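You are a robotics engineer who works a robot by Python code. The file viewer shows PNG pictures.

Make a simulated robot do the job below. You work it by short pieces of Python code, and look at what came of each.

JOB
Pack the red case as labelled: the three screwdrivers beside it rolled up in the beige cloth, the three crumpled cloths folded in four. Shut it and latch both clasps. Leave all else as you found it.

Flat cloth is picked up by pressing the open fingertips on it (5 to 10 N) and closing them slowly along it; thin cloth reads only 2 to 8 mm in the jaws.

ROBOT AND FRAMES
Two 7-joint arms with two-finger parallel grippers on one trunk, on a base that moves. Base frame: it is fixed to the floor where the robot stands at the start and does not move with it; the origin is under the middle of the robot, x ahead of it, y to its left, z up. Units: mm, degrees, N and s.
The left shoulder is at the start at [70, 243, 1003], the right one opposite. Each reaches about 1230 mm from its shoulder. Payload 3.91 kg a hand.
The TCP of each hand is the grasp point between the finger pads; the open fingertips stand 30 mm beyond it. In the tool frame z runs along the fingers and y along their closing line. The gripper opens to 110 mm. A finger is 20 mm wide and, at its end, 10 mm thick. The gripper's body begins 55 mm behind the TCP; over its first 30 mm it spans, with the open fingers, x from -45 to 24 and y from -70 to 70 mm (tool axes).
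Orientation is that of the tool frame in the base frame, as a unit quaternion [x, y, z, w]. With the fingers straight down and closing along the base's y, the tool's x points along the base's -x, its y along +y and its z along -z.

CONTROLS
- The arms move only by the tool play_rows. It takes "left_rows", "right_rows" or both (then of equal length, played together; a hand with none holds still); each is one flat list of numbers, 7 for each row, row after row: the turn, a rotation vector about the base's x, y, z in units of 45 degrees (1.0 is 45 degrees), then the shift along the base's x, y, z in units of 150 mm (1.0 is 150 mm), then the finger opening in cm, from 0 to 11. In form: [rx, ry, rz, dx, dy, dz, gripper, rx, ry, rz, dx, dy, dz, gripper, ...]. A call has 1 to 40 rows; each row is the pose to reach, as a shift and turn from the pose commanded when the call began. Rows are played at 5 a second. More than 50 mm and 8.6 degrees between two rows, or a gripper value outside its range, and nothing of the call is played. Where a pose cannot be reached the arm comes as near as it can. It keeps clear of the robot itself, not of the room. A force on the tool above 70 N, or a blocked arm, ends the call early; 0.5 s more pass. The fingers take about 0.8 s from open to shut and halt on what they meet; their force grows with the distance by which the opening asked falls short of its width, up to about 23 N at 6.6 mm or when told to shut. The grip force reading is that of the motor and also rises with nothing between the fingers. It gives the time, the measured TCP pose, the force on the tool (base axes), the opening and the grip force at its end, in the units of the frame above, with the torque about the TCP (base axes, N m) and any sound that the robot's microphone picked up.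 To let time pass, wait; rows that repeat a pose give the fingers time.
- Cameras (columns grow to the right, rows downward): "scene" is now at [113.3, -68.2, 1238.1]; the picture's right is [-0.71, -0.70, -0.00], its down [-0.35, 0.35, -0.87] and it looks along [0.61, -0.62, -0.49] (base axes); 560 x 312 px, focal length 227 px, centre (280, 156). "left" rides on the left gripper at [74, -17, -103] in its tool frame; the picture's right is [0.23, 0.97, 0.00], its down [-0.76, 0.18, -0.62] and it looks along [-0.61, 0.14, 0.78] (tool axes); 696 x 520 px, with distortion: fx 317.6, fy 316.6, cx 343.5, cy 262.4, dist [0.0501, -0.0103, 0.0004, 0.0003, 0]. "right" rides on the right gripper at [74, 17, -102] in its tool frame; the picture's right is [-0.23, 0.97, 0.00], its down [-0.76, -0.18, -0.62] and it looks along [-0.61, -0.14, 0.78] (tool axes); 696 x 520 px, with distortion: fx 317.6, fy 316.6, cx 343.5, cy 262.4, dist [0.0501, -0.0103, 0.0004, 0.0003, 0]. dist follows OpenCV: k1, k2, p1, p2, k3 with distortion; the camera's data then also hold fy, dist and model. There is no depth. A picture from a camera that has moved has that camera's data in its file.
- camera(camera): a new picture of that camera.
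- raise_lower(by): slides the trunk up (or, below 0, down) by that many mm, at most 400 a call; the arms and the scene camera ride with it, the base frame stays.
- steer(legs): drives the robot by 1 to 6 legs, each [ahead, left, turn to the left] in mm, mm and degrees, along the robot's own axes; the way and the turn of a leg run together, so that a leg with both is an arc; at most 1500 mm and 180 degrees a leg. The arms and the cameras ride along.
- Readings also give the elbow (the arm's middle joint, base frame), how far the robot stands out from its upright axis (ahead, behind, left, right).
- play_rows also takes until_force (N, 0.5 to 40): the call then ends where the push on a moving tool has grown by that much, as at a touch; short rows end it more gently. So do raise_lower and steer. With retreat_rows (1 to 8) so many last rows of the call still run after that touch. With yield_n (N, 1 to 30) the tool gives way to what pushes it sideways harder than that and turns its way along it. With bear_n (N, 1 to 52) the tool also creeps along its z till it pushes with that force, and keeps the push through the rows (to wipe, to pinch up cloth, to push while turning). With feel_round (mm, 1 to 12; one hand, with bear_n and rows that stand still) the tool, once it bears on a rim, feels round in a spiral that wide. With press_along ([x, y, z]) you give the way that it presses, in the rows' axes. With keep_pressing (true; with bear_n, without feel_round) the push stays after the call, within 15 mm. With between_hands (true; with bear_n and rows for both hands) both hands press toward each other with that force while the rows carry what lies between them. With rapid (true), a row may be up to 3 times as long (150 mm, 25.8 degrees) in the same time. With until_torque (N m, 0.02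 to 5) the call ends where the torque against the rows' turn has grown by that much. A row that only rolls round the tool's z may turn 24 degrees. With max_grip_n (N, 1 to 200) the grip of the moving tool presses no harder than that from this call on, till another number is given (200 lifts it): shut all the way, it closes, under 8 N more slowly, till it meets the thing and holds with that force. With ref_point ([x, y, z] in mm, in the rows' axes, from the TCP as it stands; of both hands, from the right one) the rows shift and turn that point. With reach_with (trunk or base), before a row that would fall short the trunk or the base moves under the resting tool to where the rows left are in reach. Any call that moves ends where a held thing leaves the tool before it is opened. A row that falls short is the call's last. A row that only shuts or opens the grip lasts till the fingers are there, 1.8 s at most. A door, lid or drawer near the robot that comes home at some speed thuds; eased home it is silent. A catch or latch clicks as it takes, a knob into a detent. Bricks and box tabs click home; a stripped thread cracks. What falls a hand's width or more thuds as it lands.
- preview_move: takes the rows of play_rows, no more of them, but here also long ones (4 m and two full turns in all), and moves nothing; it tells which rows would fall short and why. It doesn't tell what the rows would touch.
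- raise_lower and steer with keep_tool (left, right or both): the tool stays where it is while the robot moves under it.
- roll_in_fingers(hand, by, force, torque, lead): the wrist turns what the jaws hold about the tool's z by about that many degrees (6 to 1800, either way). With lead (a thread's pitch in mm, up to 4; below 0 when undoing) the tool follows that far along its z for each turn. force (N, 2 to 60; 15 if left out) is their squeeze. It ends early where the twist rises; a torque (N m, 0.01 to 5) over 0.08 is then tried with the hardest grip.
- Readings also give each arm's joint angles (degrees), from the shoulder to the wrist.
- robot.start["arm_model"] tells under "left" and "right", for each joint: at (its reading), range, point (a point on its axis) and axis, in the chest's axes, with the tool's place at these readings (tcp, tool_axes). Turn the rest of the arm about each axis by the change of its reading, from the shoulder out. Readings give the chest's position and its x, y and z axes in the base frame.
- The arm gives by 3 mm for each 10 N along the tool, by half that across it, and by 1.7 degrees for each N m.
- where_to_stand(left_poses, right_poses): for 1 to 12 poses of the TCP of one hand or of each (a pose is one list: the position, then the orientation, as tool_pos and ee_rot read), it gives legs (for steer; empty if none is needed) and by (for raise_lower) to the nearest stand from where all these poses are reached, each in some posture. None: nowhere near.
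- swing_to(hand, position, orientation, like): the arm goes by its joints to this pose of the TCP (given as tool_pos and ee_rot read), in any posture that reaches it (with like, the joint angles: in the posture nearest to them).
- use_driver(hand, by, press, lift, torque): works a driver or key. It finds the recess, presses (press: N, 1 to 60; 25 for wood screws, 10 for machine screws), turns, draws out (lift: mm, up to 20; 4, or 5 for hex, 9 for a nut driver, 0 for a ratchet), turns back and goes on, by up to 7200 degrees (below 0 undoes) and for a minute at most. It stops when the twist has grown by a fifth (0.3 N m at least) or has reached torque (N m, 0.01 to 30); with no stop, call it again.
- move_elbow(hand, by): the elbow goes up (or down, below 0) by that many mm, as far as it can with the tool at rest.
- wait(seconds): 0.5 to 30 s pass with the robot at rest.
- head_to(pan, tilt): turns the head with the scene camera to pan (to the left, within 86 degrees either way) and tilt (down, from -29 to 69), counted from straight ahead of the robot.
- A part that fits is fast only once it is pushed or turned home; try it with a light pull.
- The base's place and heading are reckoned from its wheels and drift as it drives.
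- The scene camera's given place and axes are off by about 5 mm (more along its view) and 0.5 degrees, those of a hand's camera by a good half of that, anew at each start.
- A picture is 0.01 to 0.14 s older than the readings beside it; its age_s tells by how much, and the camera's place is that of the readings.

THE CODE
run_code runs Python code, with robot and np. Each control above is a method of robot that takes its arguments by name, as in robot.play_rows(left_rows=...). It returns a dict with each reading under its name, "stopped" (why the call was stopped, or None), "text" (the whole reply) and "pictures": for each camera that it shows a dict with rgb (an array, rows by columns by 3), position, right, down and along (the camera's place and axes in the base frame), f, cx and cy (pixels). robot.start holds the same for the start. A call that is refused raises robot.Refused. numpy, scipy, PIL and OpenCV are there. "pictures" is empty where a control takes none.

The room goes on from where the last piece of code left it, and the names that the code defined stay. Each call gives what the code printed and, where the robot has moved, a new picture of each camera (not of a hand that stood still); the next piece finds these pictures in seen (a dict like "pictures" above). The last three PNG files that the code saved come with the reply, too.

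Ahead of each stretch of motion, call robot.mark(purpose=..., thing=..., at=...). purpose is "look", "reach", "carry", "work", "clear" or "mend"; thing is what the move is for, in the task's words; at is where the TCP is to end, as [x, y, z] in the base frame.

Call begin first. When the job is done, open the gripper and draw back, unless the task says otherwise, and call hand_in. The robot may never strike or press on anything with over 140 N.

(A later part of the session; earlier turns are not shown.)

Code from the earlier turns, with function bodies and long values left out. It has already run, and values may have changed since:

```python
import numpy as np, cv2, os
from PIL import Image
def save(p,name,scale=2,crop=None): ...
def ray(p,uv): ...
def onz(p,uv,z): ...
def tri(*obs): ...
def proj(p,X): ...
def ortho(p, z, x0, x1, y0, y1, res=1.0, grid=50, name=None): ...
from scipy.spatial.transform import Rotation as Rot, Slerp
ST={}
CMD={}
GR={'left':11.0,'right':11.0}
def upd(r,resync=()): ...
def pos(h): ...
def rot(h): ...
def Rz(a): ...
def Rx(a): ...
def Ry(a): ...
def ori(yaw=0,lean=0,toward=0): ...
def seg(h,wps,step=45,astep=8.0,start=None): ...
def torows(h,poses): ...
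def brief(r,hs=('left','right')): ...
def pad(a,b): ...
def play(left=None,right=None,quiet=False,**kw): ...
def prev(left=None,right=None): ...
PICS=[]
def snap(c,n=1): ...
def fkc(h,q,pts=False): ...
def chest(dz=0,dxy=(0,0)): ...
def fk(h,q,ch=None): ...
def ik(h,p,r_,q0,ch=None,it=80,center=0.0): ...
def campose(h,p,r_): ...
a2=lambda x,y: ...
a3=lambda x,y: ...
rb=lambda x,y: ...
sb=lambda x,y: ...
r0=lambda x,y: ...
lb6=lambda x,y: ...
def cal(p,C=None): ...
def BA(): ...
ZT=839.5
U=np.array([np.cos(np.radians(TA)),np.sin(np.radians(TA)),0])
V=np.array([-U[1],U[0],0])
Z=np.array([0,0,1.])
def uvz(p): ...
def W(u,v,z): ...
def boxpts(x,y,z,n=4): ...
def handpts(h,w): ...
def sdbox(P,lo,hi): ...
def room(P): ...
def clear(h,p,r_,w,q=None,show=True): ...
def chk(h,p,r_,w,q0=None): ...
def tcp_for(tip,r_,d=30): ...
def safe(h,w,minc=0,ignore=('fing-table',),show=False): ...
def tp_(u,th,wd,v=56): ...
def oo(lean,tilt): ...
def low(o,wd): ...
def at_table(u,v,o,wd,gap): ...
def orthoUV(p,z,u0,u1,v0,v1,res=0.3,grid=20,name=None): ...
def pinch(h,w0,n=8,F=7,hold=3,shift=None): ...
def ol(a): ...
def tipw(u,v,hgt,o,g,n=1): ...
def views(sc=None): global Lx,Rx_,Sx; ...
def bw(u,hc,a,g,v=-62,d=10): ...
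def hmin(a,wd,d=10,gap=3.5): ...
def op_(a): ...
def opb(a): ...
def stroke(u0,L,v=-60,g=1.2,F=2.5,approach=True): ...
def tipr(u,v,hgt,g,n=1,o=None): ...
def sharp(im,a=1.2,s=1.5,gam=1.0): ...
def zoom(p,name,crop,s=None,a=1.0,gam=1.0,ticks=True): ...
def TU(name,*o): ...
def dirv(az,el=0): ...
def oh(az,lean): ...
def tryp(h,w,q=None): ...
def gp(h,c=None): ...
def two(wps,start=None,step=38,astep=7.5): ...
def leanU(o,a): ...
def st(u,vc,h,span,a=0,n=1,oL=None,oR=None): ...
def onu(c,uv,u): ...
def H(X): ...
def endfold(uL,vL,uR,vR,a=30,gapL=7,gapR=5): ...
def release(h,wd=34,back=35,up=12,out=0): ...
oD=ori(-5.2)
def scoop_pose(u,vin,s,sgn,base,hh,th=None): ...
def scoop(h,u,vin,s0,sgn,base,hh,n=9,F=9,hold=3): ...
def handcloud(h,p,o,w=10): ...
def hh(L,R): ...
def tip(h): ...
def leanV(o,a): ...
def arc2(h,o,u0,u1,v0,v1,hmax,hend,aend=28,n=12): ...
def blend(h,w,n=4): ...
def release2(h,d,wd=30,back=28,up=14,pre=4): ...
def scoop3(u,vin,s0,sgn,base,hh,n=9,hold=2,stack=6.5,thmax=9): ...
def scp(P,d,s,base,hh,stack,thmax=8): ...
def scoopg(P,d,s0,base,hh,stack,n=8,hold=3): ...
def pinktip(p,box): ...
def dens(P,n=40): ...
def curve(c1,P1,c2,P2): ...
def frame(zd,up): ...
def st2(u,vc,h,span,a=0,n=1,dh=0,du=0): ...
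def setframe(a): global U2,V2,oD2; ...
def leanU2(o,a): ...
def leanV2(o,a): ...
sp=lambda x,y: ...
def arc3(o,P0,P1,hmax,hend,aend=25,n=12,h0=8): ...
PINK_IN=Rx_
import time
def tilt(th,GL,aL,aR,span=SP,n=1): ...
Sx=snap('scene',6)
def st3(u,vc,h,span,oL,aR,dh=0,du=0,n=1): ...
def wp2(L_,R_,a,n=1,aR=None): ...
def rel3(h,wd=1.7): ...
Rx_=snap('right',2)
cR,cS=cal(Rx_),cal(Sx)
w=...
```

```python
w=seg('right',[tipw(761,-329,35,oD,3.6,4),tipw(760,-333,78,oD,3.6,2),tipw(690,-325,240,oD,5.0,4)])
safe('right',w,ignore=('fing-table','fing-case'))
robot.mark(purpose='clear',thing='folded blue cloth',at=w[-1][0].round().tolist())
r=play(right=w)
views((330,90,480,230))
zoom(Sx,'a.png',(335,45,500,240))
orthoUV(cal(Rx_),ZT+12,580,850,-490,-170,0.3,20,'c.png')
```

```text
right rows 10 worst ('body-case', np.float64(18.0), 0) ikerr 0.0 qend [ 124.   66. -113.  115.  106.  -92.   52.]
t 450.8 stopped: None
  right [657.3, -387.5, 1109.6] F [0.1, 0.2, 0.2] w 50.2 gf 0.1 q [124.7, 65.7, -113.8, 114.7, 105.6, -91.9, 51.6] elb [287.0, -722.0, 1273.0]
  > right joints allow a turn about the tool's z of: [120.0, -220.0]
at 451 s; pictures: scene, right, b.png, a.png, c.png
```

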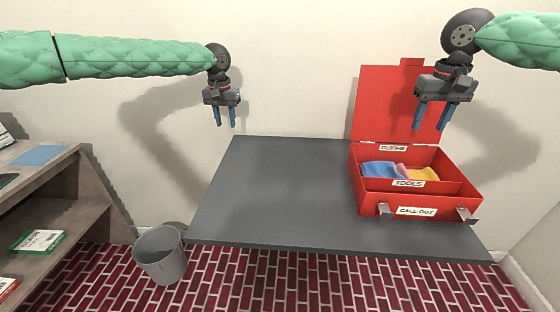

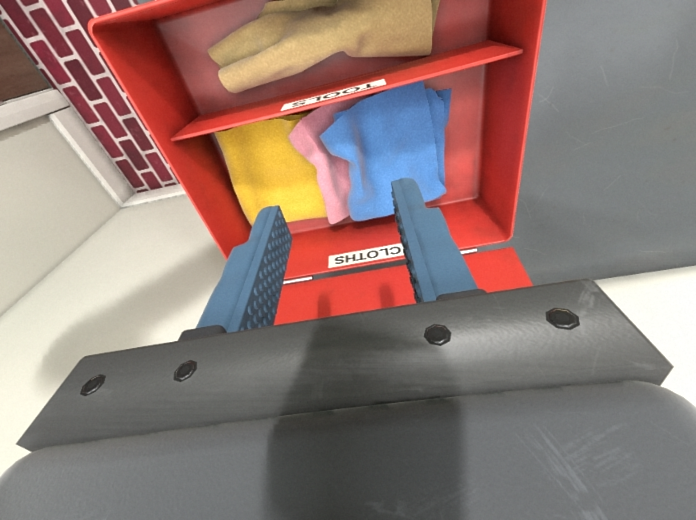

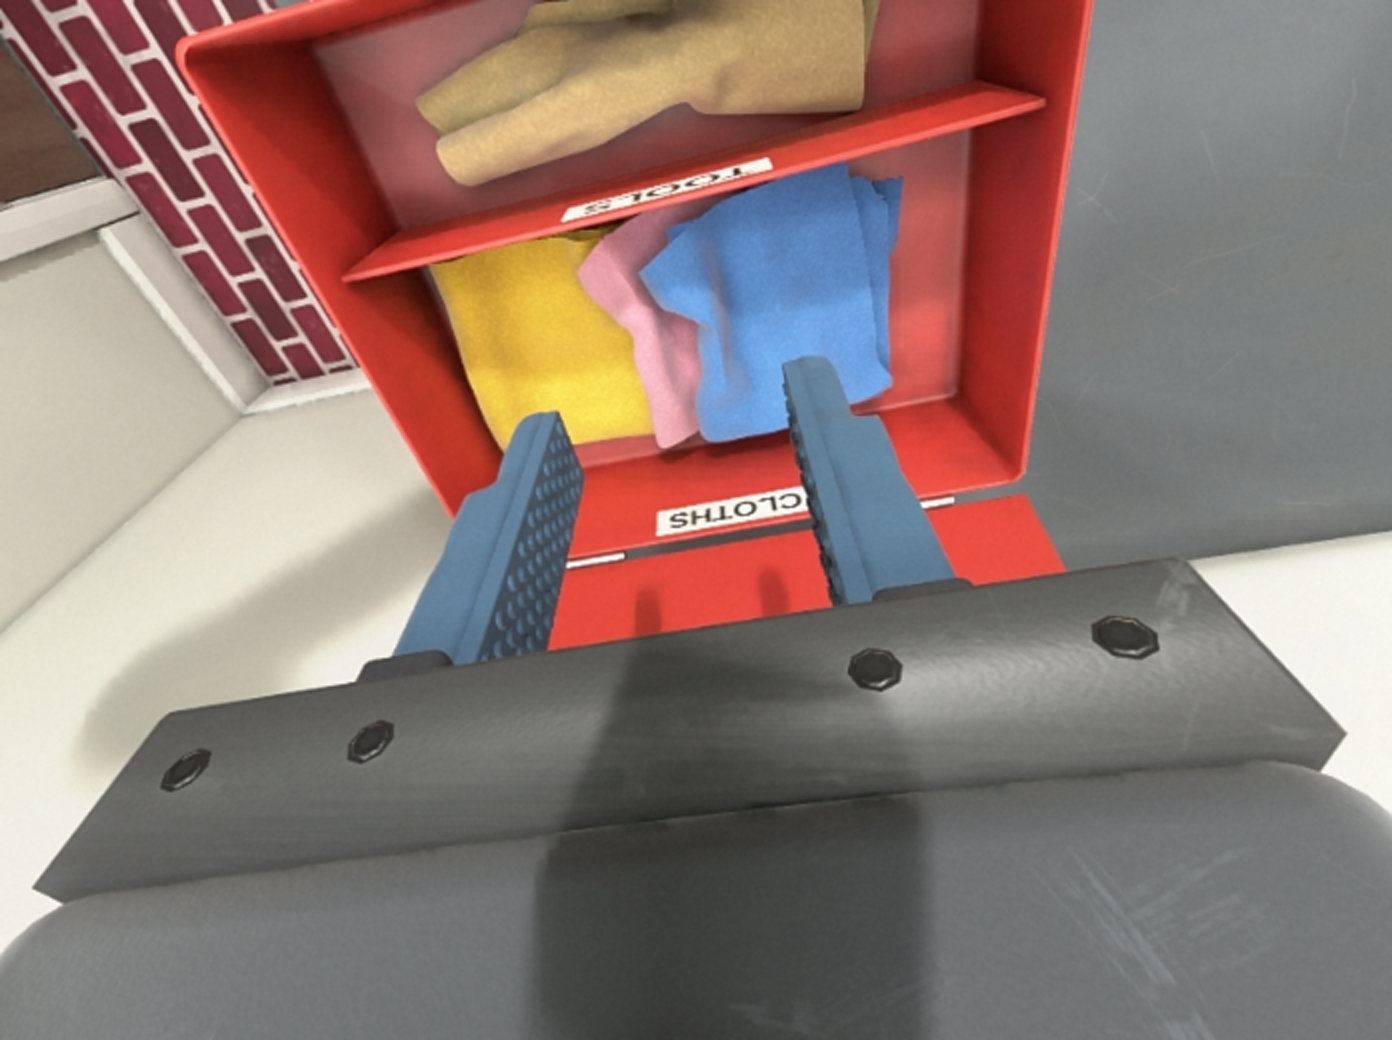

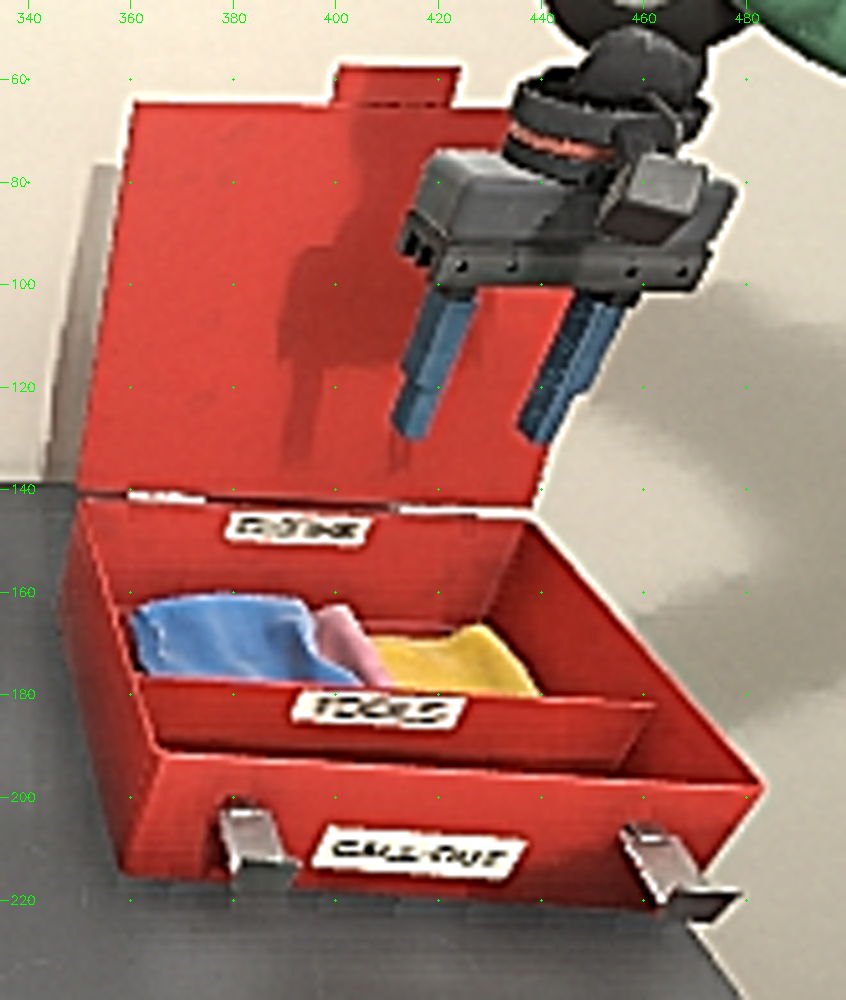

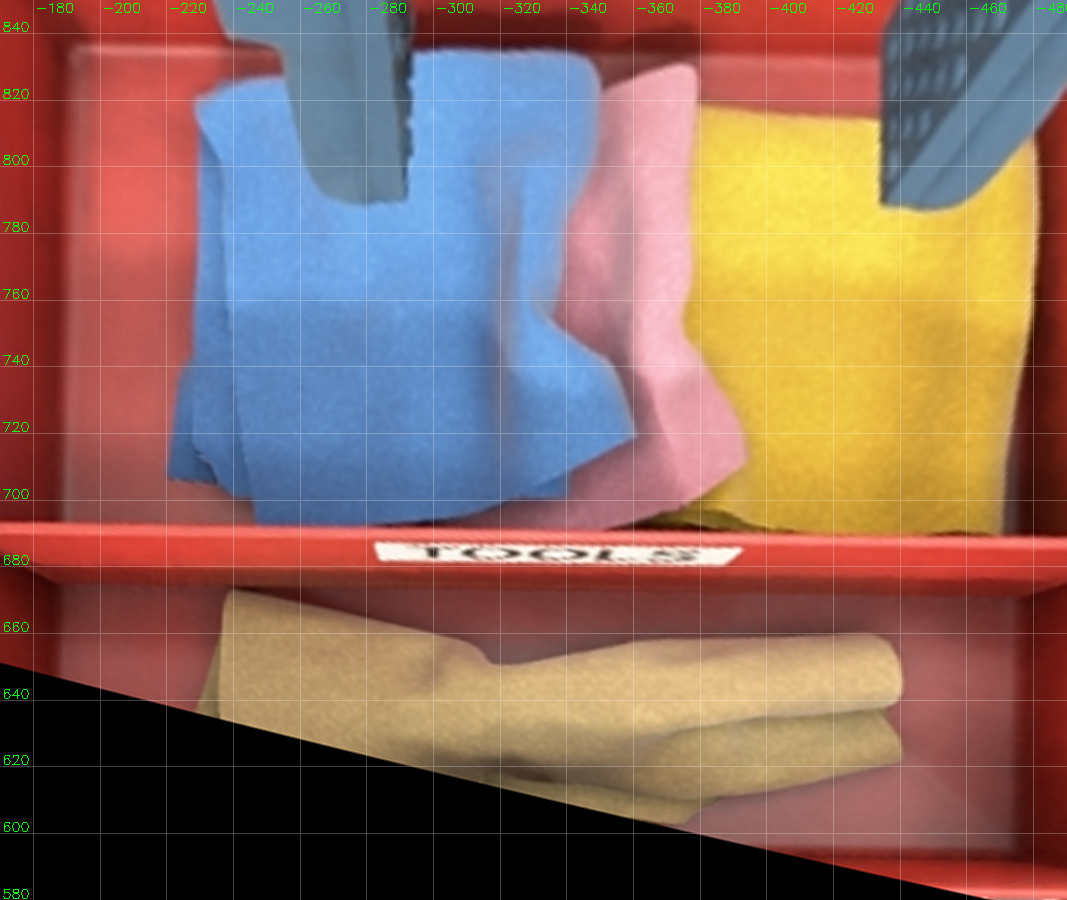

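```python
def vis(p,X):
    q=cal(p);d=(X-np.array(q['position']))@np.array(q['along'])
    if d<30: return None
    x=(X-np.array(q['position']));r=np.hypot(x@np.array(q['right']),x@np.array(q['down']))/d
    if r>1.45: return None
    u=proj(q,X)[0]
    if p['cam']=='scene': return None
    lim=(300+ (u[0]-75)*0.145) if p['cam']=='left' else (355-(u[0]-80)*0.15)
    if 5<u[0]<690 and 5<u[1]<lim-5: return u.round().tolist(),round(d)
for name,X in [('tab',W(899,-333,1200)),('claspL',W(570,-237,912)),('claspR',W(570,-430,912))]:
    print(name)
    for i,p in enumerate(PICS):
        if 'cam' in p and p['cam']!='scene':
            v=vis(p,X)
            if v and v[1]<650: print('  ',i,p['cam'],v,H(p['position']))
```

```text
tab
claspL
   0 left ([32.0, 153.0], 357) [755.1  70.7 433.2]
   4 right ([603.0, 124.0], 439) [ 392.2 -562.7  529.5]
   17 right ([446.0, 104.0], 212) [ 605.3 -316.2  302.9]
   19 right ([445.0, 105.0], 213) [ 604.6 -316.7  303.2]
   22 right ([445.0, 105.0], 213) [ 604.6 -316.7  303.2]
   25 right ([445.0, 106.0], 213) [ 604.5 -316.7  303.2]
   28 right ([445.0, 105.0], 213) [ 605.  -316.9  303.5]
   31 right ([445.0, 106.0], 213) [ 604.7 -316.8  302.9]
   34 right ([445.0, 105.0], 213) [ 604.9 -316.8  303. ]
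   37 right ([445.0, 105.0], 213) [ 604.7 -316.7  303. ]
   40 right ([445.0, 106.0], 213) [ 604.9 -316.9  302.8]
   43 right ([446.0, 106.0], 212) [ 605.5 -317.   302.4]
   46 right ([446.0, 106.0], 213) [ 605.1 -317.1  302.6]
   49 right ([445.0, 106.0], 213) [ 604.8 -317.1  302.8]
   51 left ([184.0, 309.0], 300) [795.2  12.2 125.1]
   52 right ([446.0, 105.0], 212) [ 605.7 -317.   302.4]
   54 left ([134.0, 282.0], 312) [847.1  12.3 108.1]
   55 right ([446.0, 105.0], 212) [ 605.7 -317.   302.4]
   58 right ([446.0, 106.0], 213) [ 605.2 -317.1  302.8]
   61 right ([446.0, 106.0], 213) [ 605.2 -317.1  302.6]
   64 right ([446.0, 106.0], 213) [ 605.3 -317.1  302.6]
   69 right ([446.0, 106.0], 213) [ 605.1 -317.1  302.6]
   72 right ([445.0, 106.0], 213) [ 604.9 -317.1  302.8]
   75 right ([446.0, 106.0], 213) [ 605.2 -317.3  302.6]
   88 right ([453.0, 210.0], 222) [ 619.2 -363.8  267.8]
   94 left ([271.0, 288.0], 615) [612.5 201.1 530.4]
   175 left ([83.0, 271.0], 503) [749.2 245.  465.3]
   178 left ([82.0, 271.0], 503) [750.2 245.1 465. ]
   211 left ([293.0, 314.0], 582) [521.3 279.3 372.9]
   287 left ([330.0, 74.0], 496) [550.5 262.9 362. ]
claspR
   0 left ([9.0, 263.0], 450) [755.1  70.7 433.2]
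   4 right ([453.0, 147.0], 455) [ 392.2 -562.7  529.5]
   287 left ([331.0, 10.0], 591) [550.5 262.9 362. ]
at 451 s; pictures: none, as the robot has not moved
```

```python
zoom(PICS[17],'a.png',(380,40,520,170),gam=0.9)
zoom(PICS[4],'b.png',(410,70,650,210),gam=0.9)
p=[q for q in PICS[255:275] if q['cam']=='left' and abs(H(q['position'])[2]-600)<40]
print([(i,H(q['position'])) for i,q in enumerate(PICS) if i>255 and q.get('cam')=='left' and H(q['position'])[2]>500])
zoom(p[0],'c.png',(200,225,300,325),gam=0.9)
```

```text
[(263, array([699.4, 243.8, 597.8])), (266, array([699.3, 243.7, 597.9])), (269, array([699.3, 243.7, 597.9])), (272, array([641.8, 153.7, 615.2])), (275, array([641.8, 153.7, 615.2])), (278, array([642.2, 154.5, 614.9]))]
at 451 s; pictures: a.png, b.png, c.png
```

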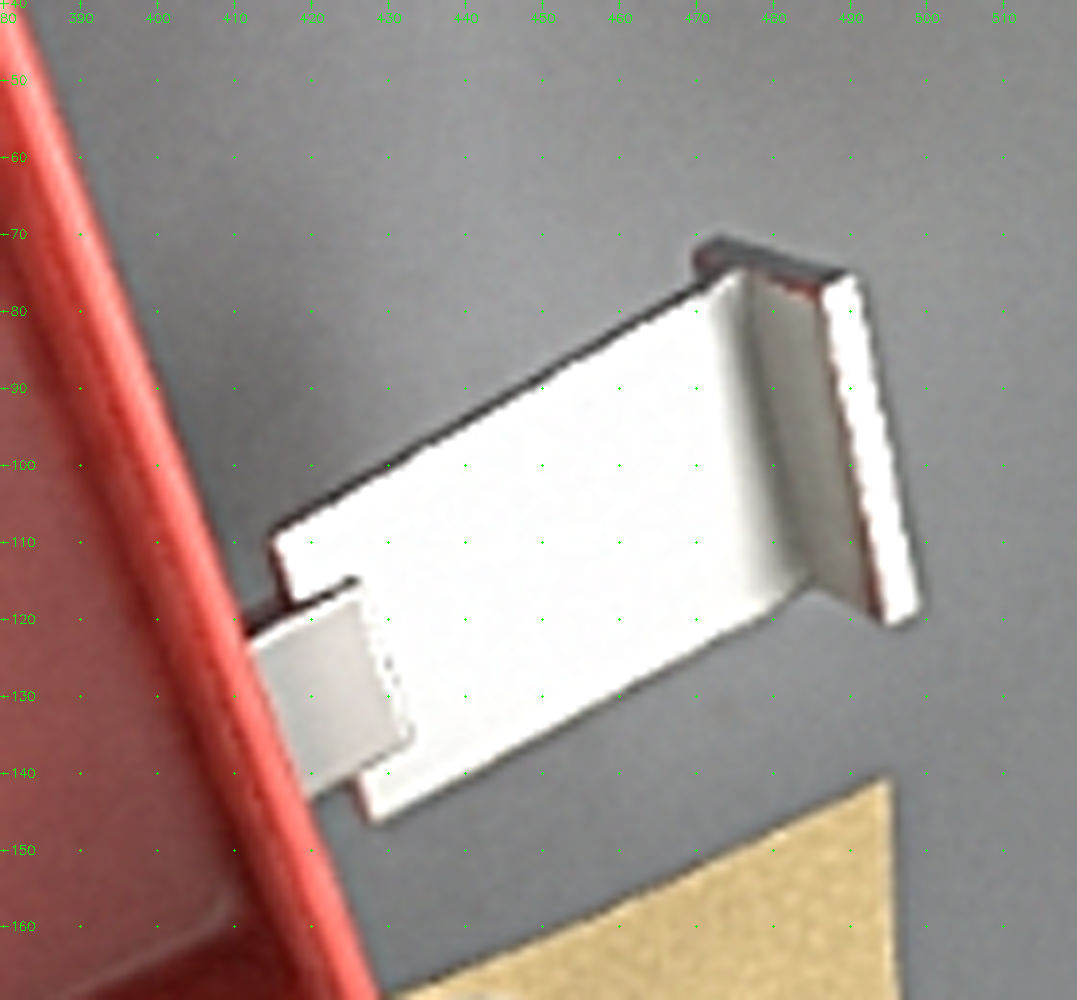

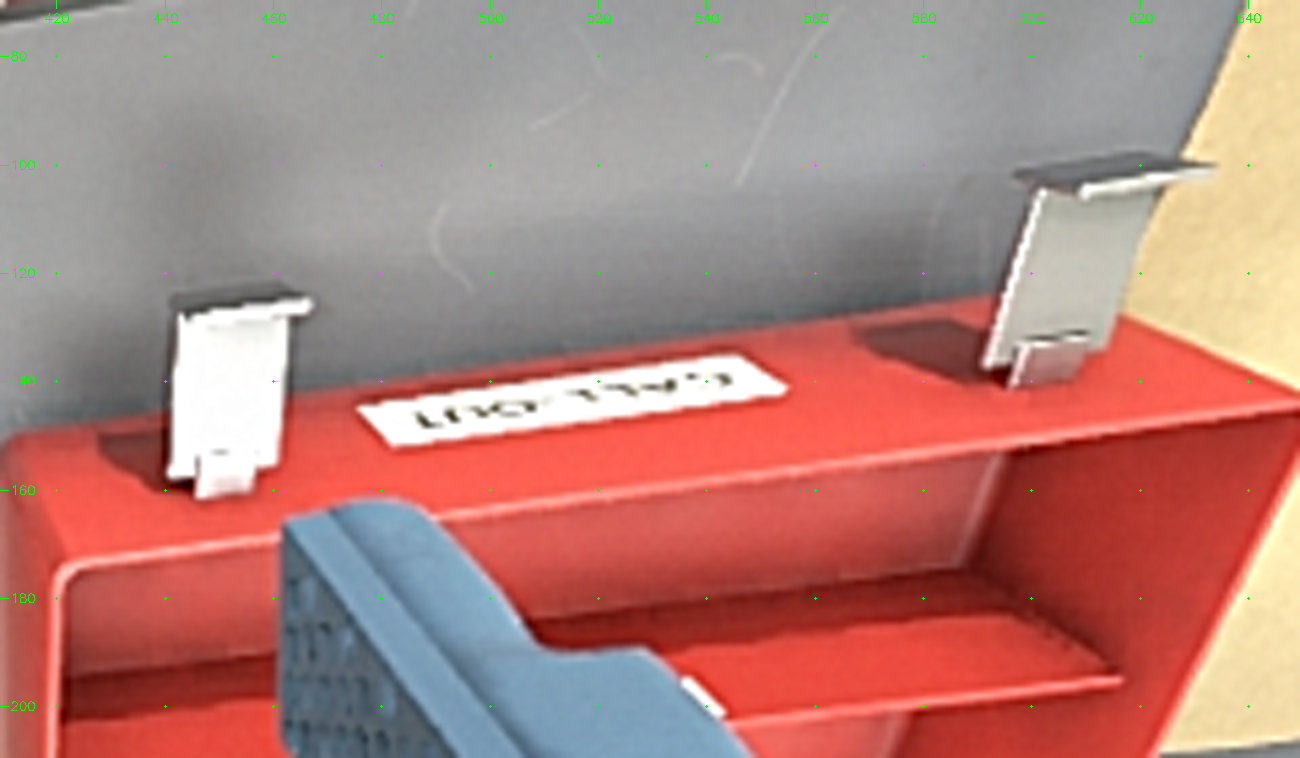

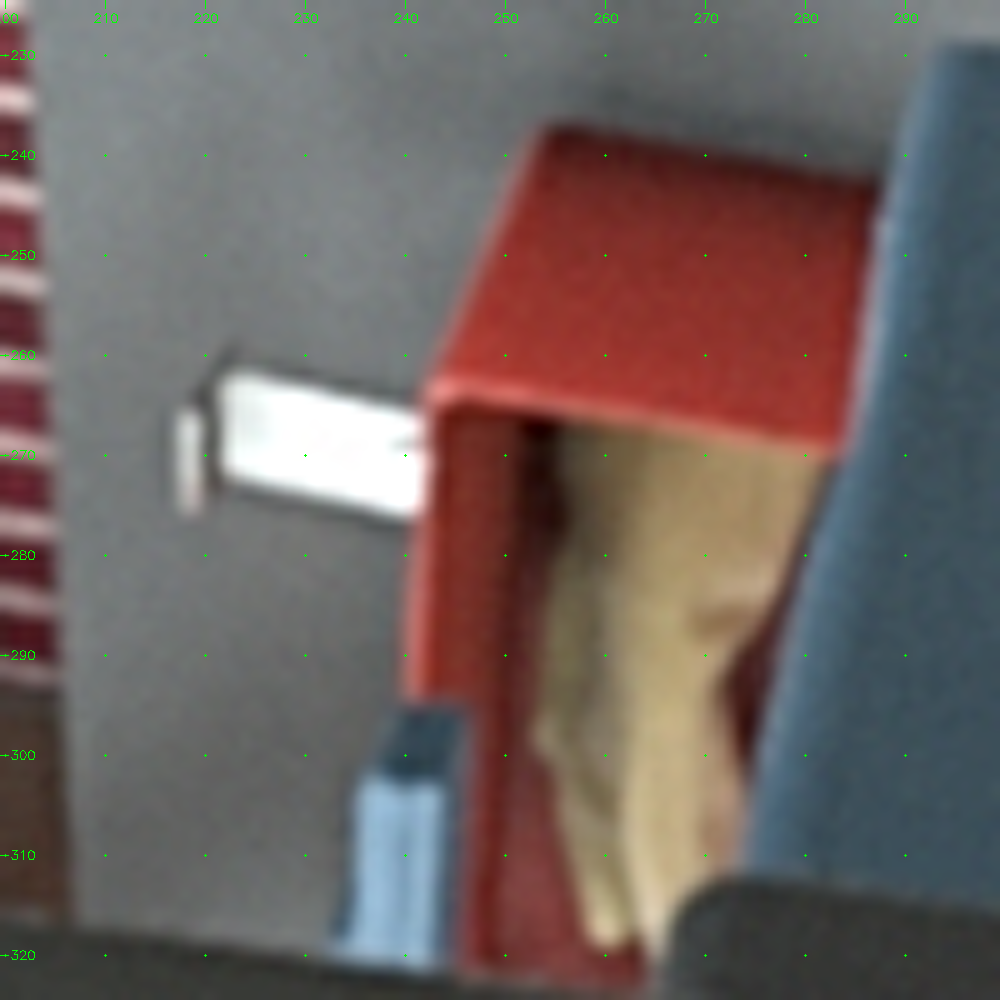

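```python
c17,c4=cal(PICS[17]),cal(PICS[4]);c88=cal(PICS[88])
print(H(onz(c17,(415,109),910)),H(onz(c17,(428,146),910)))
TU('plate root -v',(c17,(415.5,109.5)),(c4,(591.5,137)))
TU('plate root +v',(c17,(428,146)),(c4,(613,134)))
TU('hook top -v',(c17,(488.5,76.5)),(c4,(609.5,104.5)))
TU('hook top +v',(c17,(497,120)),(c4,(632,101)))
TU('lip low -v',(c17,(471.5,71.5)),(c4,(597,102)))
TU('plate end -v',(c17,(476,75.5)),(c4,(601.5,104.5)))
TU('bracket -v',(c17,(426,115)),(c4,(597.5,133)))
TU('bracket +v',(c17,(433,135.5)),(c4,(610,131.5)))
print('right clasp')
Sx=snap('scene',8);cS=cal(Sx)
for n,px,z in [('root -v',(440.5,157.5),906),('root +v',(460.5,155),906),('hook -v',(445,128.5),921),('hook +v',(466.5,125.5),921)]:
    print(n,H(onz(c4,px,z)),H(onz(c4,px,z+4)))
zoom(Sx,'a.png',(370,190,490,232),gam=0.9)
zoom(Sx,'b.png',(350,50,440,75),gam=0.9)
```

```text
[ 588.3 -243.5   70.5] [ 588.6 -215.8   70.5]
plate root -v uvh [ 587.7 -241.6   66.4] [0.2, 0.2]
plate root +v uvh [ 588.3 -213.8   65.7] [0.0, 0.0]
hook top -v uvh [ 543.8 -241.1   77.9] [0.2, 0.2]
hook top +v uvh [ 544.3 -213.2   76.4] [1.0, 1.0]
lip low -v uvh [ 546.  -241.4   53.7] [0.2, 0.2]
plate end -v uvh [ 546.7 -241.1   63.8] [0.2, 0.2]
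bracket -v uvh [ 582.9 -235.3   66.9] [0.3, 0.3]
bracket +v uvh [ 583.1 -220.4   67.8] [0.3, 0.3]
right clasp
root -v [ 584.4 -445.    66.5] [ 582.7 -446.    70.5]
root +v [ 585.  -416.6   66.5] [ 583.4 -417.9   70.5]
hook -v [ 539.4 -445.1   81.5] [ 538.1 -446.1   85.5]
hook +v [ 539.9 -417.3   81.5] [ 538.6 -418.6   85.5]
at 451 s; pictures: a.png, b.png
```

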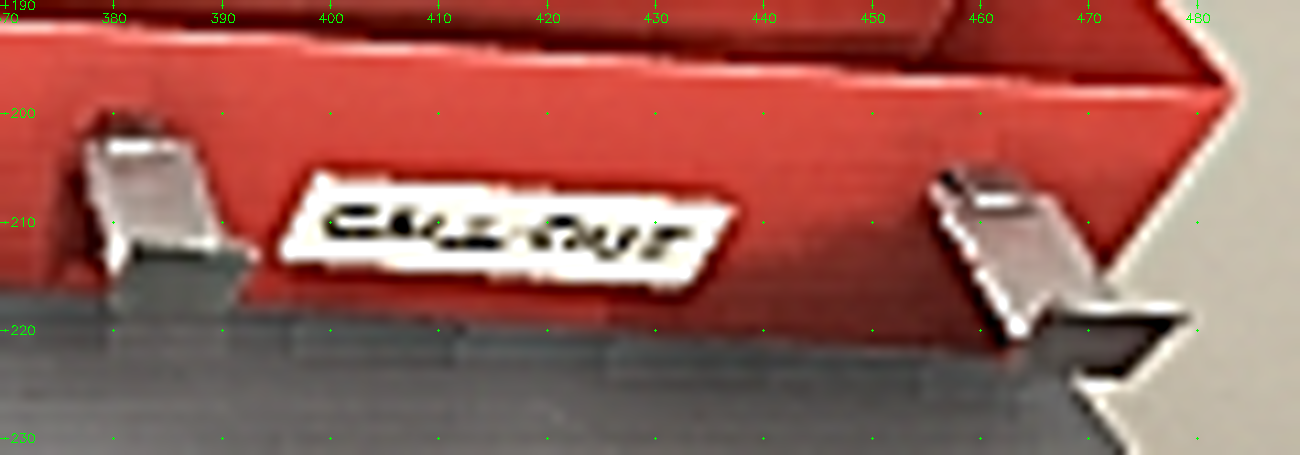

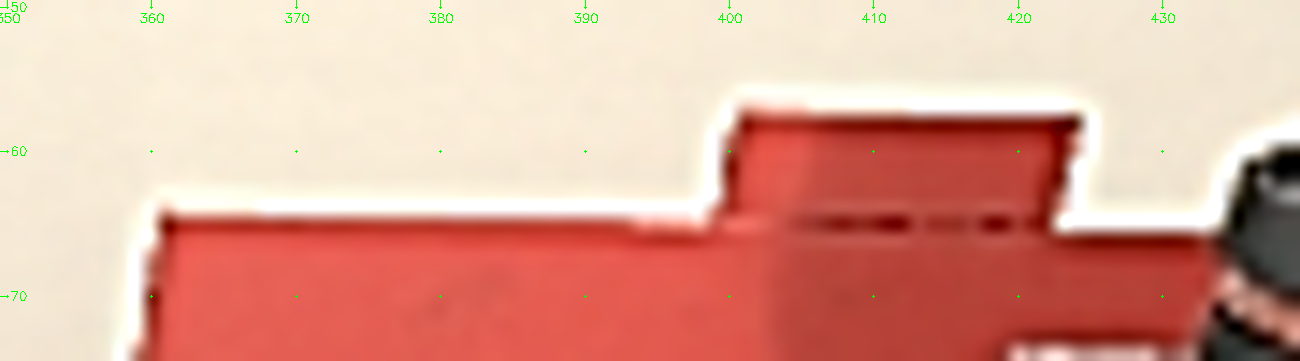

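```python
zoom(PICS[242],'a.png',(20,220,320,330),gam=1.0)
zoom(PINK_IN,'b.png',(420,220,570,300),gam=1.0)
zoom(PICS[287],'c.png',(50,0,200,150),gam=1.0)
print(PICS[287]['cam'],H(PINK_IN['position']))
```

```text
left [ 661.9 -291.6  295.1]
at 451 s; pictures: a.png, b.png, c.png
```

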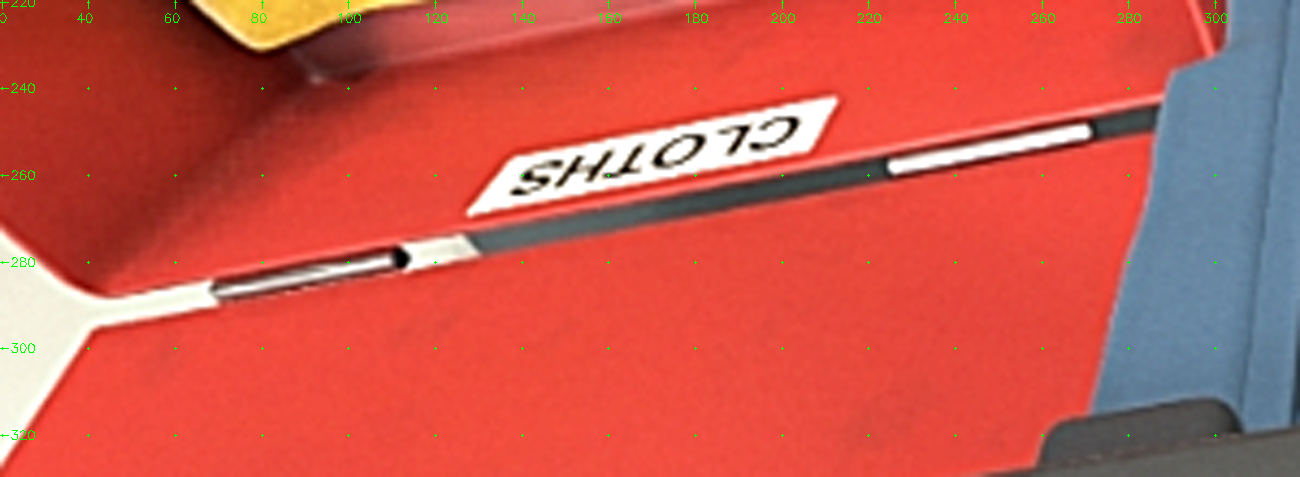

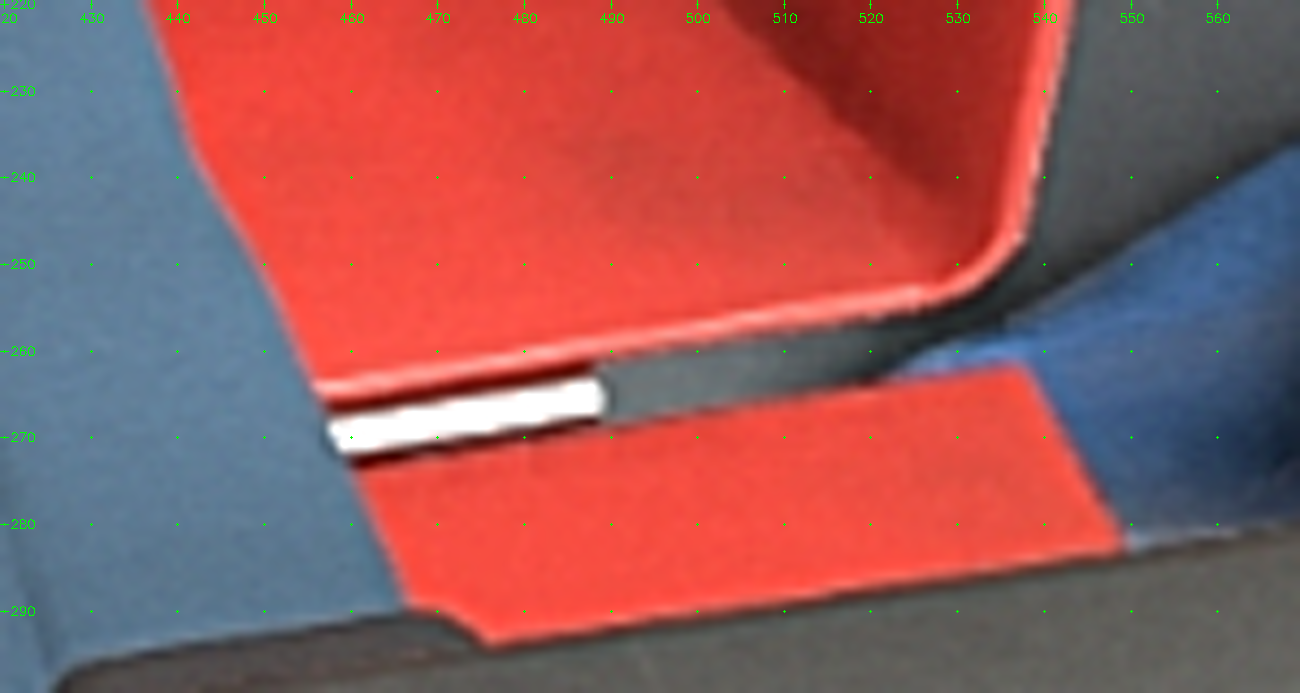

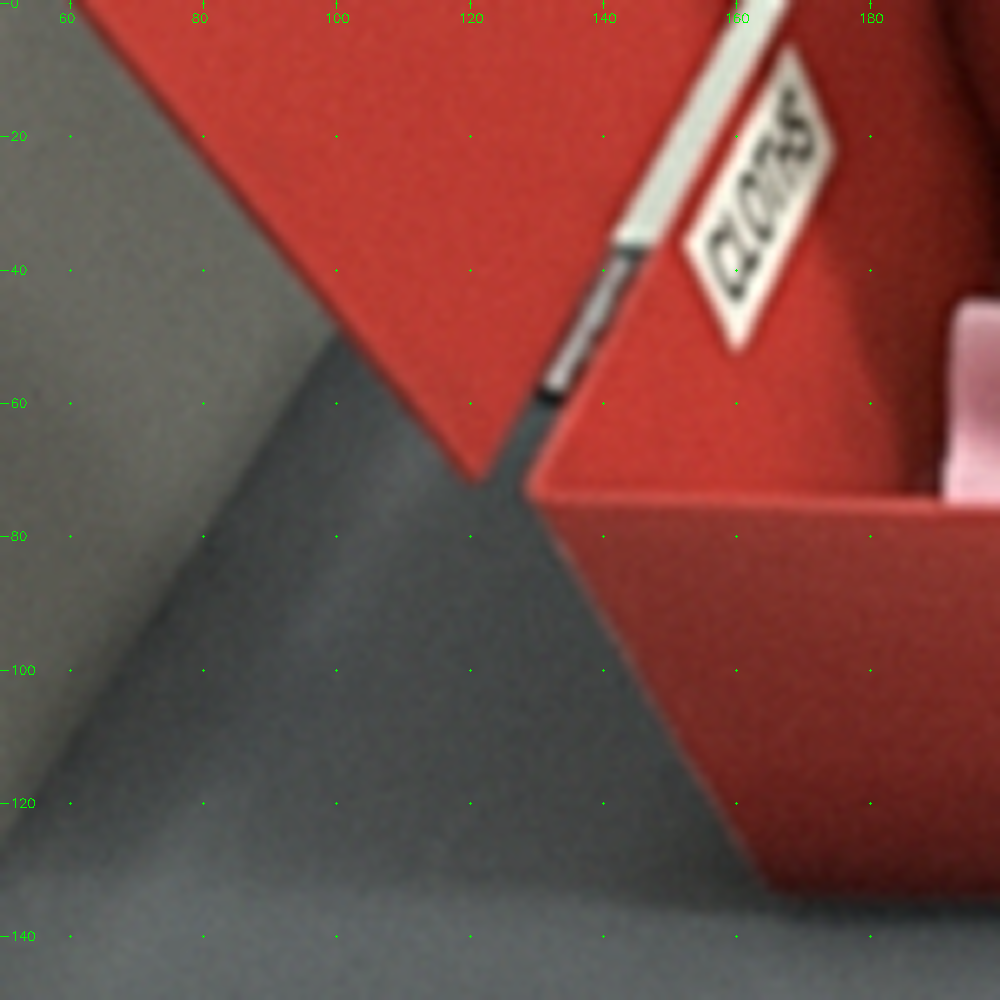

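```python
c242,cP,c287=cal(PICS[242]),cal(PINK_IN),cal(PICS[287]);cN=cal(Rx_)
Hh=TU('barrel left end',(c242,(271.5,249.5)),(cP,(489,265)),(c287,(132,59.5)))
TU('lid corner',(cP,(537.5,261.5)),(c287,(121.5,72)),(cN,(514,247.5)))
def onv(p,px,v):
    o,d=ray(p,px);return o+d*(v-o@V)/(d@V)
print('barrel R',H(onz(c242,(113,279),Hh[2])),H(onz(c242,(69,286.5),Hh[2])))
print('lid left edge',[H(onv(c287,px,-184)).tolist() for px in[(121.5,72),(100,47.5),(62,0)]])
print('scene lid',[H(onv(cS,px,-184)).tolist() for px in[(349.5,140.5),(360.5,64.3)]])
for u in(895,900,905):
    print(u,[H(onu(cS,px,u)).tolist() for px in[(400.5,57),(424.5,57.5),(399.3,65),(422.5,65.5),(360.5,64.3)]])
print('rim front',H(onz(cN,(90,24),940)),H(onz(cS,(483,197.5),940)),H(onz(cS,(365,191.5),940)))
```

```text
barrel left end uvh [ 845.2 -218.3  101.3] [1.1, 0.4, 0.8]
lid corner uvh [ 848.5 -184.   103.8] [0.2, 0.2, 0.4]
barrel R [ 841.5 -396.3  101.3] [ 839.9 -447.7  101.3]
lid left edge [[848.3, -184.0, 103.7], [856.3, -184.0, 133.5], [865.3, -184.0, 181.9]]
scene lid [[849.3, -184.0, 101.0], [902.7, -184.0, 347.0]]
895 [[895.0, -295.1, 371.7], [895.0, -364.5, 371.4], [895.0, -298.3, 348.9], [895.0, -366.7, 348.7], [895.0, -182.1, 348.8]]
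900 [[900.0, -297.1, 370.7], [900.0, -366.9, 370.4], [900.0, -300.3, 347.7], [900.0, -369.2, 347.5], [900.0, -183.3, 347.6]]
905 [[905.0, -299.1, 369.7], [905.0, -369.4, 369.4], [905.0, -302.4, 346.5], [905.0, -371.6, 346.3], [905.0, -184.6, 346.5]]
rim front [ 591.9 -476.4  100.5] [ 594.1 -478.7  100.5] [ 592.4 -182.1  100.5]
at 451 s; pictures: none, as the robot has not moved
```

```python
Uc=Rz(-1.0).apply(U);Vc=Rz(-1.0).apply(V)
HG=W(843,-334,ZT+101.3)
def lidax(th):
    a=np.radians(th);return -np.cos(a)*Uc+np.sin(a)*Z, np.sin(a)*Uc+np.cos(a)*Z
def lidpose(th,r=262.5,g=1.2,off=3.0,dg=25,rel=0,dv=0):
    e1,n=lidax(th);T=HG+e1*r+n*off+Vc*dv
    e,_=lidax(th+rel);c,s=np.cos(np.radians(dg)),np.sin(np.radians(dg))
    z=-e*c+Vc*s;x=-Vc*c-e*s;o=Rot.from_matrix(np.c_[x,np.cross(z,x),z])
    return (T-z*30,o,g)
_room=room
def room(P):
    o=_room(P);Q=uvz(P)
    if CLASPS:
        o['claspL']=sdbox(Q,[542,-243,ZT+53],[592,-213,ZT+78]);o['claspR']=sdbox(Q,[538,-448,ZT+53],[590,-417,ZT+78])
    return o
CLASPS=True
for dg in(15,25,35):
    pre=lidpose(102.5,r=325,g=4.5,dg=dg)
    w=seg('right',[tipw(780,-335,400,ori(45,10,85),4.5),pre])
    q=ST['right_joint angles'];print('dg',dg,tryp('right',w))
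    for p_,r_,g_ in w: q=ik('right',p_,r_,q)[0]
    for th in np.linspace(102.5,0,15):
        LIDANG=th;p_,r_,g_=lidpose(th,dg=dg);q,e,P=ik('right',p_,r_,q)
        o=[a for a in clear('right',p_,r_,12,q,show=False) if a[0]!='fing-lid'][:2]
        if th in(102.5,0) or abs(th-51.25)<1 or e>1: print('  ',round(th),q.round(),round(e,1),[(k,round(v)) for k,v in o],P[3].round())
    LIDANG=102.5
```

```text
dg 15 (array([ 116.,   43., -100.,   60.,  122., -110.,  -59.]), 0, 'body-wall', 21, 11, array([ 454., -583., 1319.]))
   102 [ 113.   47. -101.   67.  122. -106.  -57.] 0.0 [('body-wall', 34), ('wrist-wall', 35)] [ 439. -611. 1292.]
   51 [120.  83. -99. 130.  84. -68. -39.] 0.0 [('body-lid', 68), ('cam-lid', 85)] [ 165. -774. 1188.]
   29 [ 113.   97. -106.  143.   48.  -51.  -27.] 65.3 [('body-lid', 69), ('cam-lid', 87)] [  49. -783. 1121.]
   22 [ 110.  101. -112.  143.   29.  -46.  -20.] 118.6 [('body-lid', 69), ('fing-case', 86)] [  13. -780. 1106.]
   15 [ 109.  103. -121.  143.    6.  -42.   -9.] 139.2 [('fing-case', 54), ('body-lid', 70)] [ -10. -776. 1094.]
   7 [ 111.  103. -134.  143.  -20.  -41.    5.] 120.4 [('fing-case', 23), ('body-claspR', 60)] [ -12. -774. 1082.]
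   0 [ 113.  100. -146.  143.  -45.  -46.   20.] 67.1 [('fing-case', 9), ('body-table', 47)] [  14. -778. 1084.]
dg 25 (array([ 114.,   45.,  -97.,   60.,  129., -107.,  -58.]), 0, 'body-wall', 22, 10, array([ 445., -601., 1302.]))
   102 [ 111.   49.  -98.   67.  128. -102.  -57.] 0.0 [('body-wall', 35), ('wrist-wall', 38)] [ 429. -628. 1274.]
   51 [116.  86. -96. 128.  93. -60. -47.] 0.0 [('body-lid', 59), ('cam-lid', 61)] [ 142. -779. 1171.]
   29 [ 110.  100. -103.  143.   60.  -39.  -39.] 16.7 [('body-lid', 60), ('cam-lid', 62)] [  21. -781. 1115.]
   22 [ 108.  103. -110.  143.   40.  -32.  -31.] 63.6 [('body-lid', 61), ('cam-lid', 63)] [ -11. -776. 1101.]
   15 [ 112.  106. -123.  143.   16.  -26.  -19.] 81.1 [('fing-case', 54), ('body-lid', 61)] [ -35. -770. 1077.]
   7 [ 123.  111. -140.  143.   -8.  -23.   -9.] 65.0 [('fing-case', 22), ('body-claspR', 45)] [ -54. -757. 1028.]
   0 [ 117.  107. -146.  143.  -50.  -27.   24.] 18.1 [('fing-case', 7), ('cam-claspR', 38)] [ -34. -766. 1052.]
dg 35 (array([ 112.,   48.,  -95.,   61.,  135., -102.,  -57.]), 0, 'body-wall', 23, 9, array([ 435., -619., 1282.]))
   102 [109.  52. -95.  68. 134. -97. -57.] 0.0 [('cam-lid', 31), ('body-wall', 37)] [ 417. -644. 1255.]
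   51 [111.  88. -93. 126. 104. -54. -58.] 0.0 [('cam-lid', 34), ('body-lid', 48)] [ 125. -781. 1160.]
   15 [ 111.  107. -121.  143.   39.  -13.  -42.] 12.2 [('cam-lid', 37), ('body-lid', 50)] [ -44. -768. 1077.]
   0 [ 133.  120. -146.  141.    4.   -4.  -33.] 79.1 [('fing-case', 6), ('cam-claspR', 24)] [ -88. -723.  949.]
at 451 s; pictures: none, as the robot has not moved
```

```python
def lidp(th,rho,ell=16.0,cl=3.5,dg=20,w=None,back=0,db=0):
    e1,n=lidax(th);r=np.radians(rho)
    d=-(np.cos(r)*e1+np.sin(r)*n);m=-np.sin(r)*e1+np.cos(r)*n
    K=HG+e1*275+n*(1+db)
    le=ell+10*np.sin(np.radians(dg))
    pts=[K+n*b-e1*a for b in(0,4) for a in(0,le/np.cos(r))]
    mm=[(p-K)@m for p in pts];lo,hi=min(mm),max(mm)
    wd=max(12.5,hi-lo+2*cl) if w is None else w
    T=K+d*(ell-back)+m*(lo+hi)/2
    c,s=np.cos(np.radians(dg)),np.sin(np.radians(dg))
    z=d*c+Vc*s;x=-Vc*c+d*s;o=Rot.from_matrix(np.c_[x,np.cross(z,x),z])
    return (T-z*30,o,wd/10)
rho=lambda th:np.interp(th,[0,102.5],[42,-8])
pre=lidp(102.5,-8,w=44,back=62)
Rap=seg('right',[tipw(770,-335,395,ori(45,10,85),4.5),pre])
print(tryp('right',Rap))
q=ST['right_joint angles']
for p_,r_,g_ in Rap: q=ik('right',p_,r_,q)[0]
for th in np.linspace(102.5,0,13):
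    LIDANG=th;p_,r_,g_=lidp(th,rho(th));q,e,P=ik('right',p_,r_,q)
    o=[a for a in clear('right',p_,r_,g_*10,q,show=False) if a[0]!='fing-lid'][:2]
    print('  ',round(th),round(g_,1),q.round(),round(e,1),[(k,round(v)) for k,v in o],P[3].round())
qLid=q
def clo(lam,dg):
    l=np.radians(lam);d=np.cos(l)*Uc-np.sin(l)*Z;N=np.sin(l)*Uc+np.cos(l)*Z
    z=d*np.cos(np.radians(dg))+Vc*np.sin(np.radians(dg));x=-N
    return Rot.from_matrix(np.c_[x,np.cross(z,x),z]),d,N
LIDANG=0
for h,v,dg,q0 in(('left',-228,-20,None),('right',-432,30,qLid)):
  for lam in(30,40):
    o,d,N=clo(lam,dg)
    st0=None if h=='left' else lidp(0,42)
    w=seg(h,([tipw(600,20,130,ori(-15,30,-20),1)] if h=='left' else [])+[tipw(515,v,45,o,0),tipw(550,v,38,o,0),tipw(580,v,88,o,0)],start=st0)
    print(h,lam,tryp(h,w,q0))
LIDANG=102.5
```

```text
(array([ 116.,   48.,  -98.,   68.,  122., -101.,  -58.]), 0, 'fing-lid', 37, 10, array([ 423., -621., 1307.]))
   102 1.4 [113.  51. -99.  73. 121. -97. -58.] 0.0 [('body-wall', 55), ('body-lid', 57)] [ 413. -640. 1281.]
   94 1.2 [115.  56. -98.  82. 119. -93. -55.] 0.0 [('body-lid', 57), ('cam-lid', 66)] [ 375. -670. 1277.]
   85 1.2 [117.  61. -98.  91. 117. -89. -52.] 0.0 [('body-lid', 58), ('cam-lid', 66)] [ 338. -697. 1269.]
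   77 1.3 [118.  66. -98.  99. 114. -86. -49.] 0.0 [('body-lid', 58), ('cam-lid', 67)] [ 301. -720. 1256.]
   68 1.4 [119.  70. -97. 107. 111. -82. -47.] 0.0 [('body-lid', 58), ('cam-lid', 67)] [ 265. -739. 1241.]
   60 1.5 [119.  75. -97. 115. 107. -79. -45.] 0.0 [('body-lid', 58), ('cam-lid', 67)] [ 229. -754. 1222.]
   51 1.7 [118.  79. -98. 122. 102. -75. -44.] 0.0 [('body-lid', 57), ('cam-lid', 66)] [ 194. -767. 1202.]
   43 1.8 [118.  84. -98. 128.  97. -71. -42.] 0.0 [('body-lid', 57), ('cam-lid', 66)] [ 159. -776. 1181.]
   34 2.0 [ 116.   88. -100.  134.   91.  -67.  -41.] 0.0 [('body-lid', 57), ('cam-lid', 66)] [ 124. -781. 1160.]
   26 2.1 [ 114.   92. -102.  139.   83.  -62.  -40.] 0.0 [('body-lid', 57), ('cam-lid', 66)] [  92. -784. 1142.]
   17 2.3 [ 111.   95. -105.  142.   74.  -56.  -38.] 0.1 [('body-lid', 56), ('fing-case', 60)] [  63. -784. 1128.]
   9 2.5 [ 108.   98. -109.  143.   63.  -50.  -36.] 24.6 [('fing-case', 26), ('body-lid', 56)] [  41. -783. 1119.]
   0 2.7 [ 105.   99. -114.  143.   49.  -43.  -31.] 38.4 [('fing-case', 7), ('body-lid', 56)] [  30. -782. 1115.]
left 30 (array([ 102.,    0., -112.,  126.,   25.,  -82.,  125.]), 0, 'fing-claspL', -12, 8, array([ 604.,  213., 1243.]))
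left 40 (array([ 102.,    3., -109.,  124.,   35.,  -75.,  123.]), 0, 'fing-claspL', -12, 8, array([ 604.,  234., 1245.]))
right 30 (array([ 109.,  114., -120.,  136.,   82.,  -22.,    8.]), 33, 'fing-claspR', -12, 6, array([-105., -748., 1061.]))
right 40 (array([ 109.,  112., -117.,  135.,   87.,  -33.,   12.]), 34, 'fing-claspR', -12, 5, array([ -86., -756., 1068.]))
at 451 s; pictures: none, as the robot has not moved
```

```python
for re_,dg in[(42,30),(42,38),(50,25),(50,32),(55,25),(55,32)]:
    rho=lambda th:np.interp(th,[0,102.5],[re_,-8])
    q=ST['right_joint angles']
    for p_,r_,g_ in seg('right',[tipw(770,-335,395,ori(45,10,85),4.5),lidp(102.5,-8,w=44,back=62,dg=dg)]): q=ik('right',p_,r_,q)[0]
    me=0;m4=0;wc=[]
    for th in np.linspace(102.5,0,13):
        LIDANG=th;p_,r_,g_=lidp(th,rho(th),dg=dg);q,e,P=ik('right',p_,r_,q);me=max(me,e);m4=max(m4,q[3])
        wc+=[(round(a[1]),a[0]) for a in clear('right',p_,r_,g_*10,q,show=False) if a[0]!='fing-lid'][:2]
    print(re_,dg,round(g_,1),q.round(),round(me,1),round(m4),sorted(wc)[:2])
    if (re_,dg)==(50,32): qLid=q
LIDANG=0
for lam,dg in[(30,40),(30,50),(40,45),(40,55),(30,60)]:
    o,d,N=clo(lam,dg)
    w=seg('right',[tipw(525,-432,45,o,0),tipw(550,-432,38,o,0),tipw(580,-432,88,o,0)],start=lidp(0,50,dg=32))
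    print(lam,dg,tryp('right',w,qLid))
for lam,dg in[(30,-20),(30,-35),(40,-30)]:
    o,d,N=clo(lam,dg)
    w=seg('left',[tipw(600,20,130,ori(-15,30,-20),1),tipw(515,-228,45,o,0),tipw(515,-432,45,o,0),tipw(550,-432,38,o,0),tipw(580,-432,88,o,0)])
    print('left',lam,dg,tryp('left',w))
LIDANG=102.5
print(ST.get('stands out'),[k for k in ST if 'stand' in k or 'trunk' in k])
```

```text
42 30 2.9 [ 102.  101. -112.  142.   65.  -32.  -46.] 0.1 142 [(7, 'fing-case'), (24, 'fing-case')]
42 38 3.0 [  98.  102. -109.  139.   84.  -25.  -66.] 0.1 139 [(7, 'fing-case'), (19, 'cam-lid')]
50 25 3.4 [ 104.   98. -110.  142.   68.  -43.  -42.] 0.0 142 [(6, 'fing-case'), (27, 'fing-case')]
50 32 3.5 [ 101.   99. -109.  139.   79.  -37.  -53.] 0.0 139 [(6, 'fing-case'), (25, 'fing-case')]
55 25 3.8 [ 104.   96. -109.  140.   74.  -47.  -43.] 0.0 140 [(5, 'fing-case'), (27, 'fing-case')]
55 32 4.0 [ 102.   98. -108.  138.   85.  -41.  -54.] 0.0 138 [(5, 'fing-case'), (26, 'fing-case')]
30 40 (array([ 102.,  112., -116.,  132.,  122.,  -21.,  -30.]), 0, 'fing-claspR', -12, 5, array([ -93., -756., 1092.]))
30 50 (array([ 107.,  111., -121.,  127.,  142.,  -31.,  -49.]), 0, 'fing-claspR', -12, 7, array([ -81., -758., 1074.]))
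40 45 (array([ 102.,  110., -113.,  129.,  127.,  -32.,  -25.]), 0, 'fing-claspR', -12, 5, array([ -73., -762., 1097.]))
40 55 (array([ 105.,  108., -117.,  124.,  145.,  -39.,  -42.]), 0, 'fing-claspR', -12, 7, array([ -58., -766., 1090.]))
30 60 (array([ 110.,  109., -124.,  122.,  155.,  -40.,  -61.]), 0, 'fing-claspR', -12, 8, array([ -58., -764., 1074.]))
left 30 -20 (array([  98.,  -18., -106.,  103.,   30.,  -82.,  119.]), 0, 'fing-claspR', -12, 8, array([ 571.,   38., 1197.]))
left 30 -35 (array([  92.,  -12., -105.,  107.,   18.,  -69.,  116.]), 0, 'fing-claspR', -12, 9, array([ 595.,  100., 1151.]))
left 40 -30 (array([  95.,  -13., -103.,  105.,   32.,  -69.,  116.]), 0, 'fing-claspR', -12, 8, array([ 591.,   90., 1175.]))
[910.0, 270.0, 630.0, 820.0] ['trunk travel left (down, up)', 'stands out']
at 451 s; pictures: none, as the robot has not moved
```

```python
print([H(onz(cN,px,0))[:2].tolist() for px in[(137,192),(178,184),(60,90),(0,103)]])
print([H(onz(c287,px,0))[:2].tolist() for px in[(428,126),(470,126),(560,125),(630,124)]])
Image.fromarray(cv2.resize(robot.start['pictures']['scene']['rgb'],None,fx=2.4,fy=2.4,interpolation=cv2.INTER_CUBIC)).save('a.png')
save(PICS[4],'b.png',2)
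```

```text
[[1002.2, -1266.4], [1007.4, -1087.5], [625.2, -1276.3], [616.2, -1498.8]]
[[62.6, -1303.3], [-171.0, -1296.5], [-661.0, -1286.6], [-1030.5, -1279.1]]
at 451 s; pictures: a.png, b.png
```

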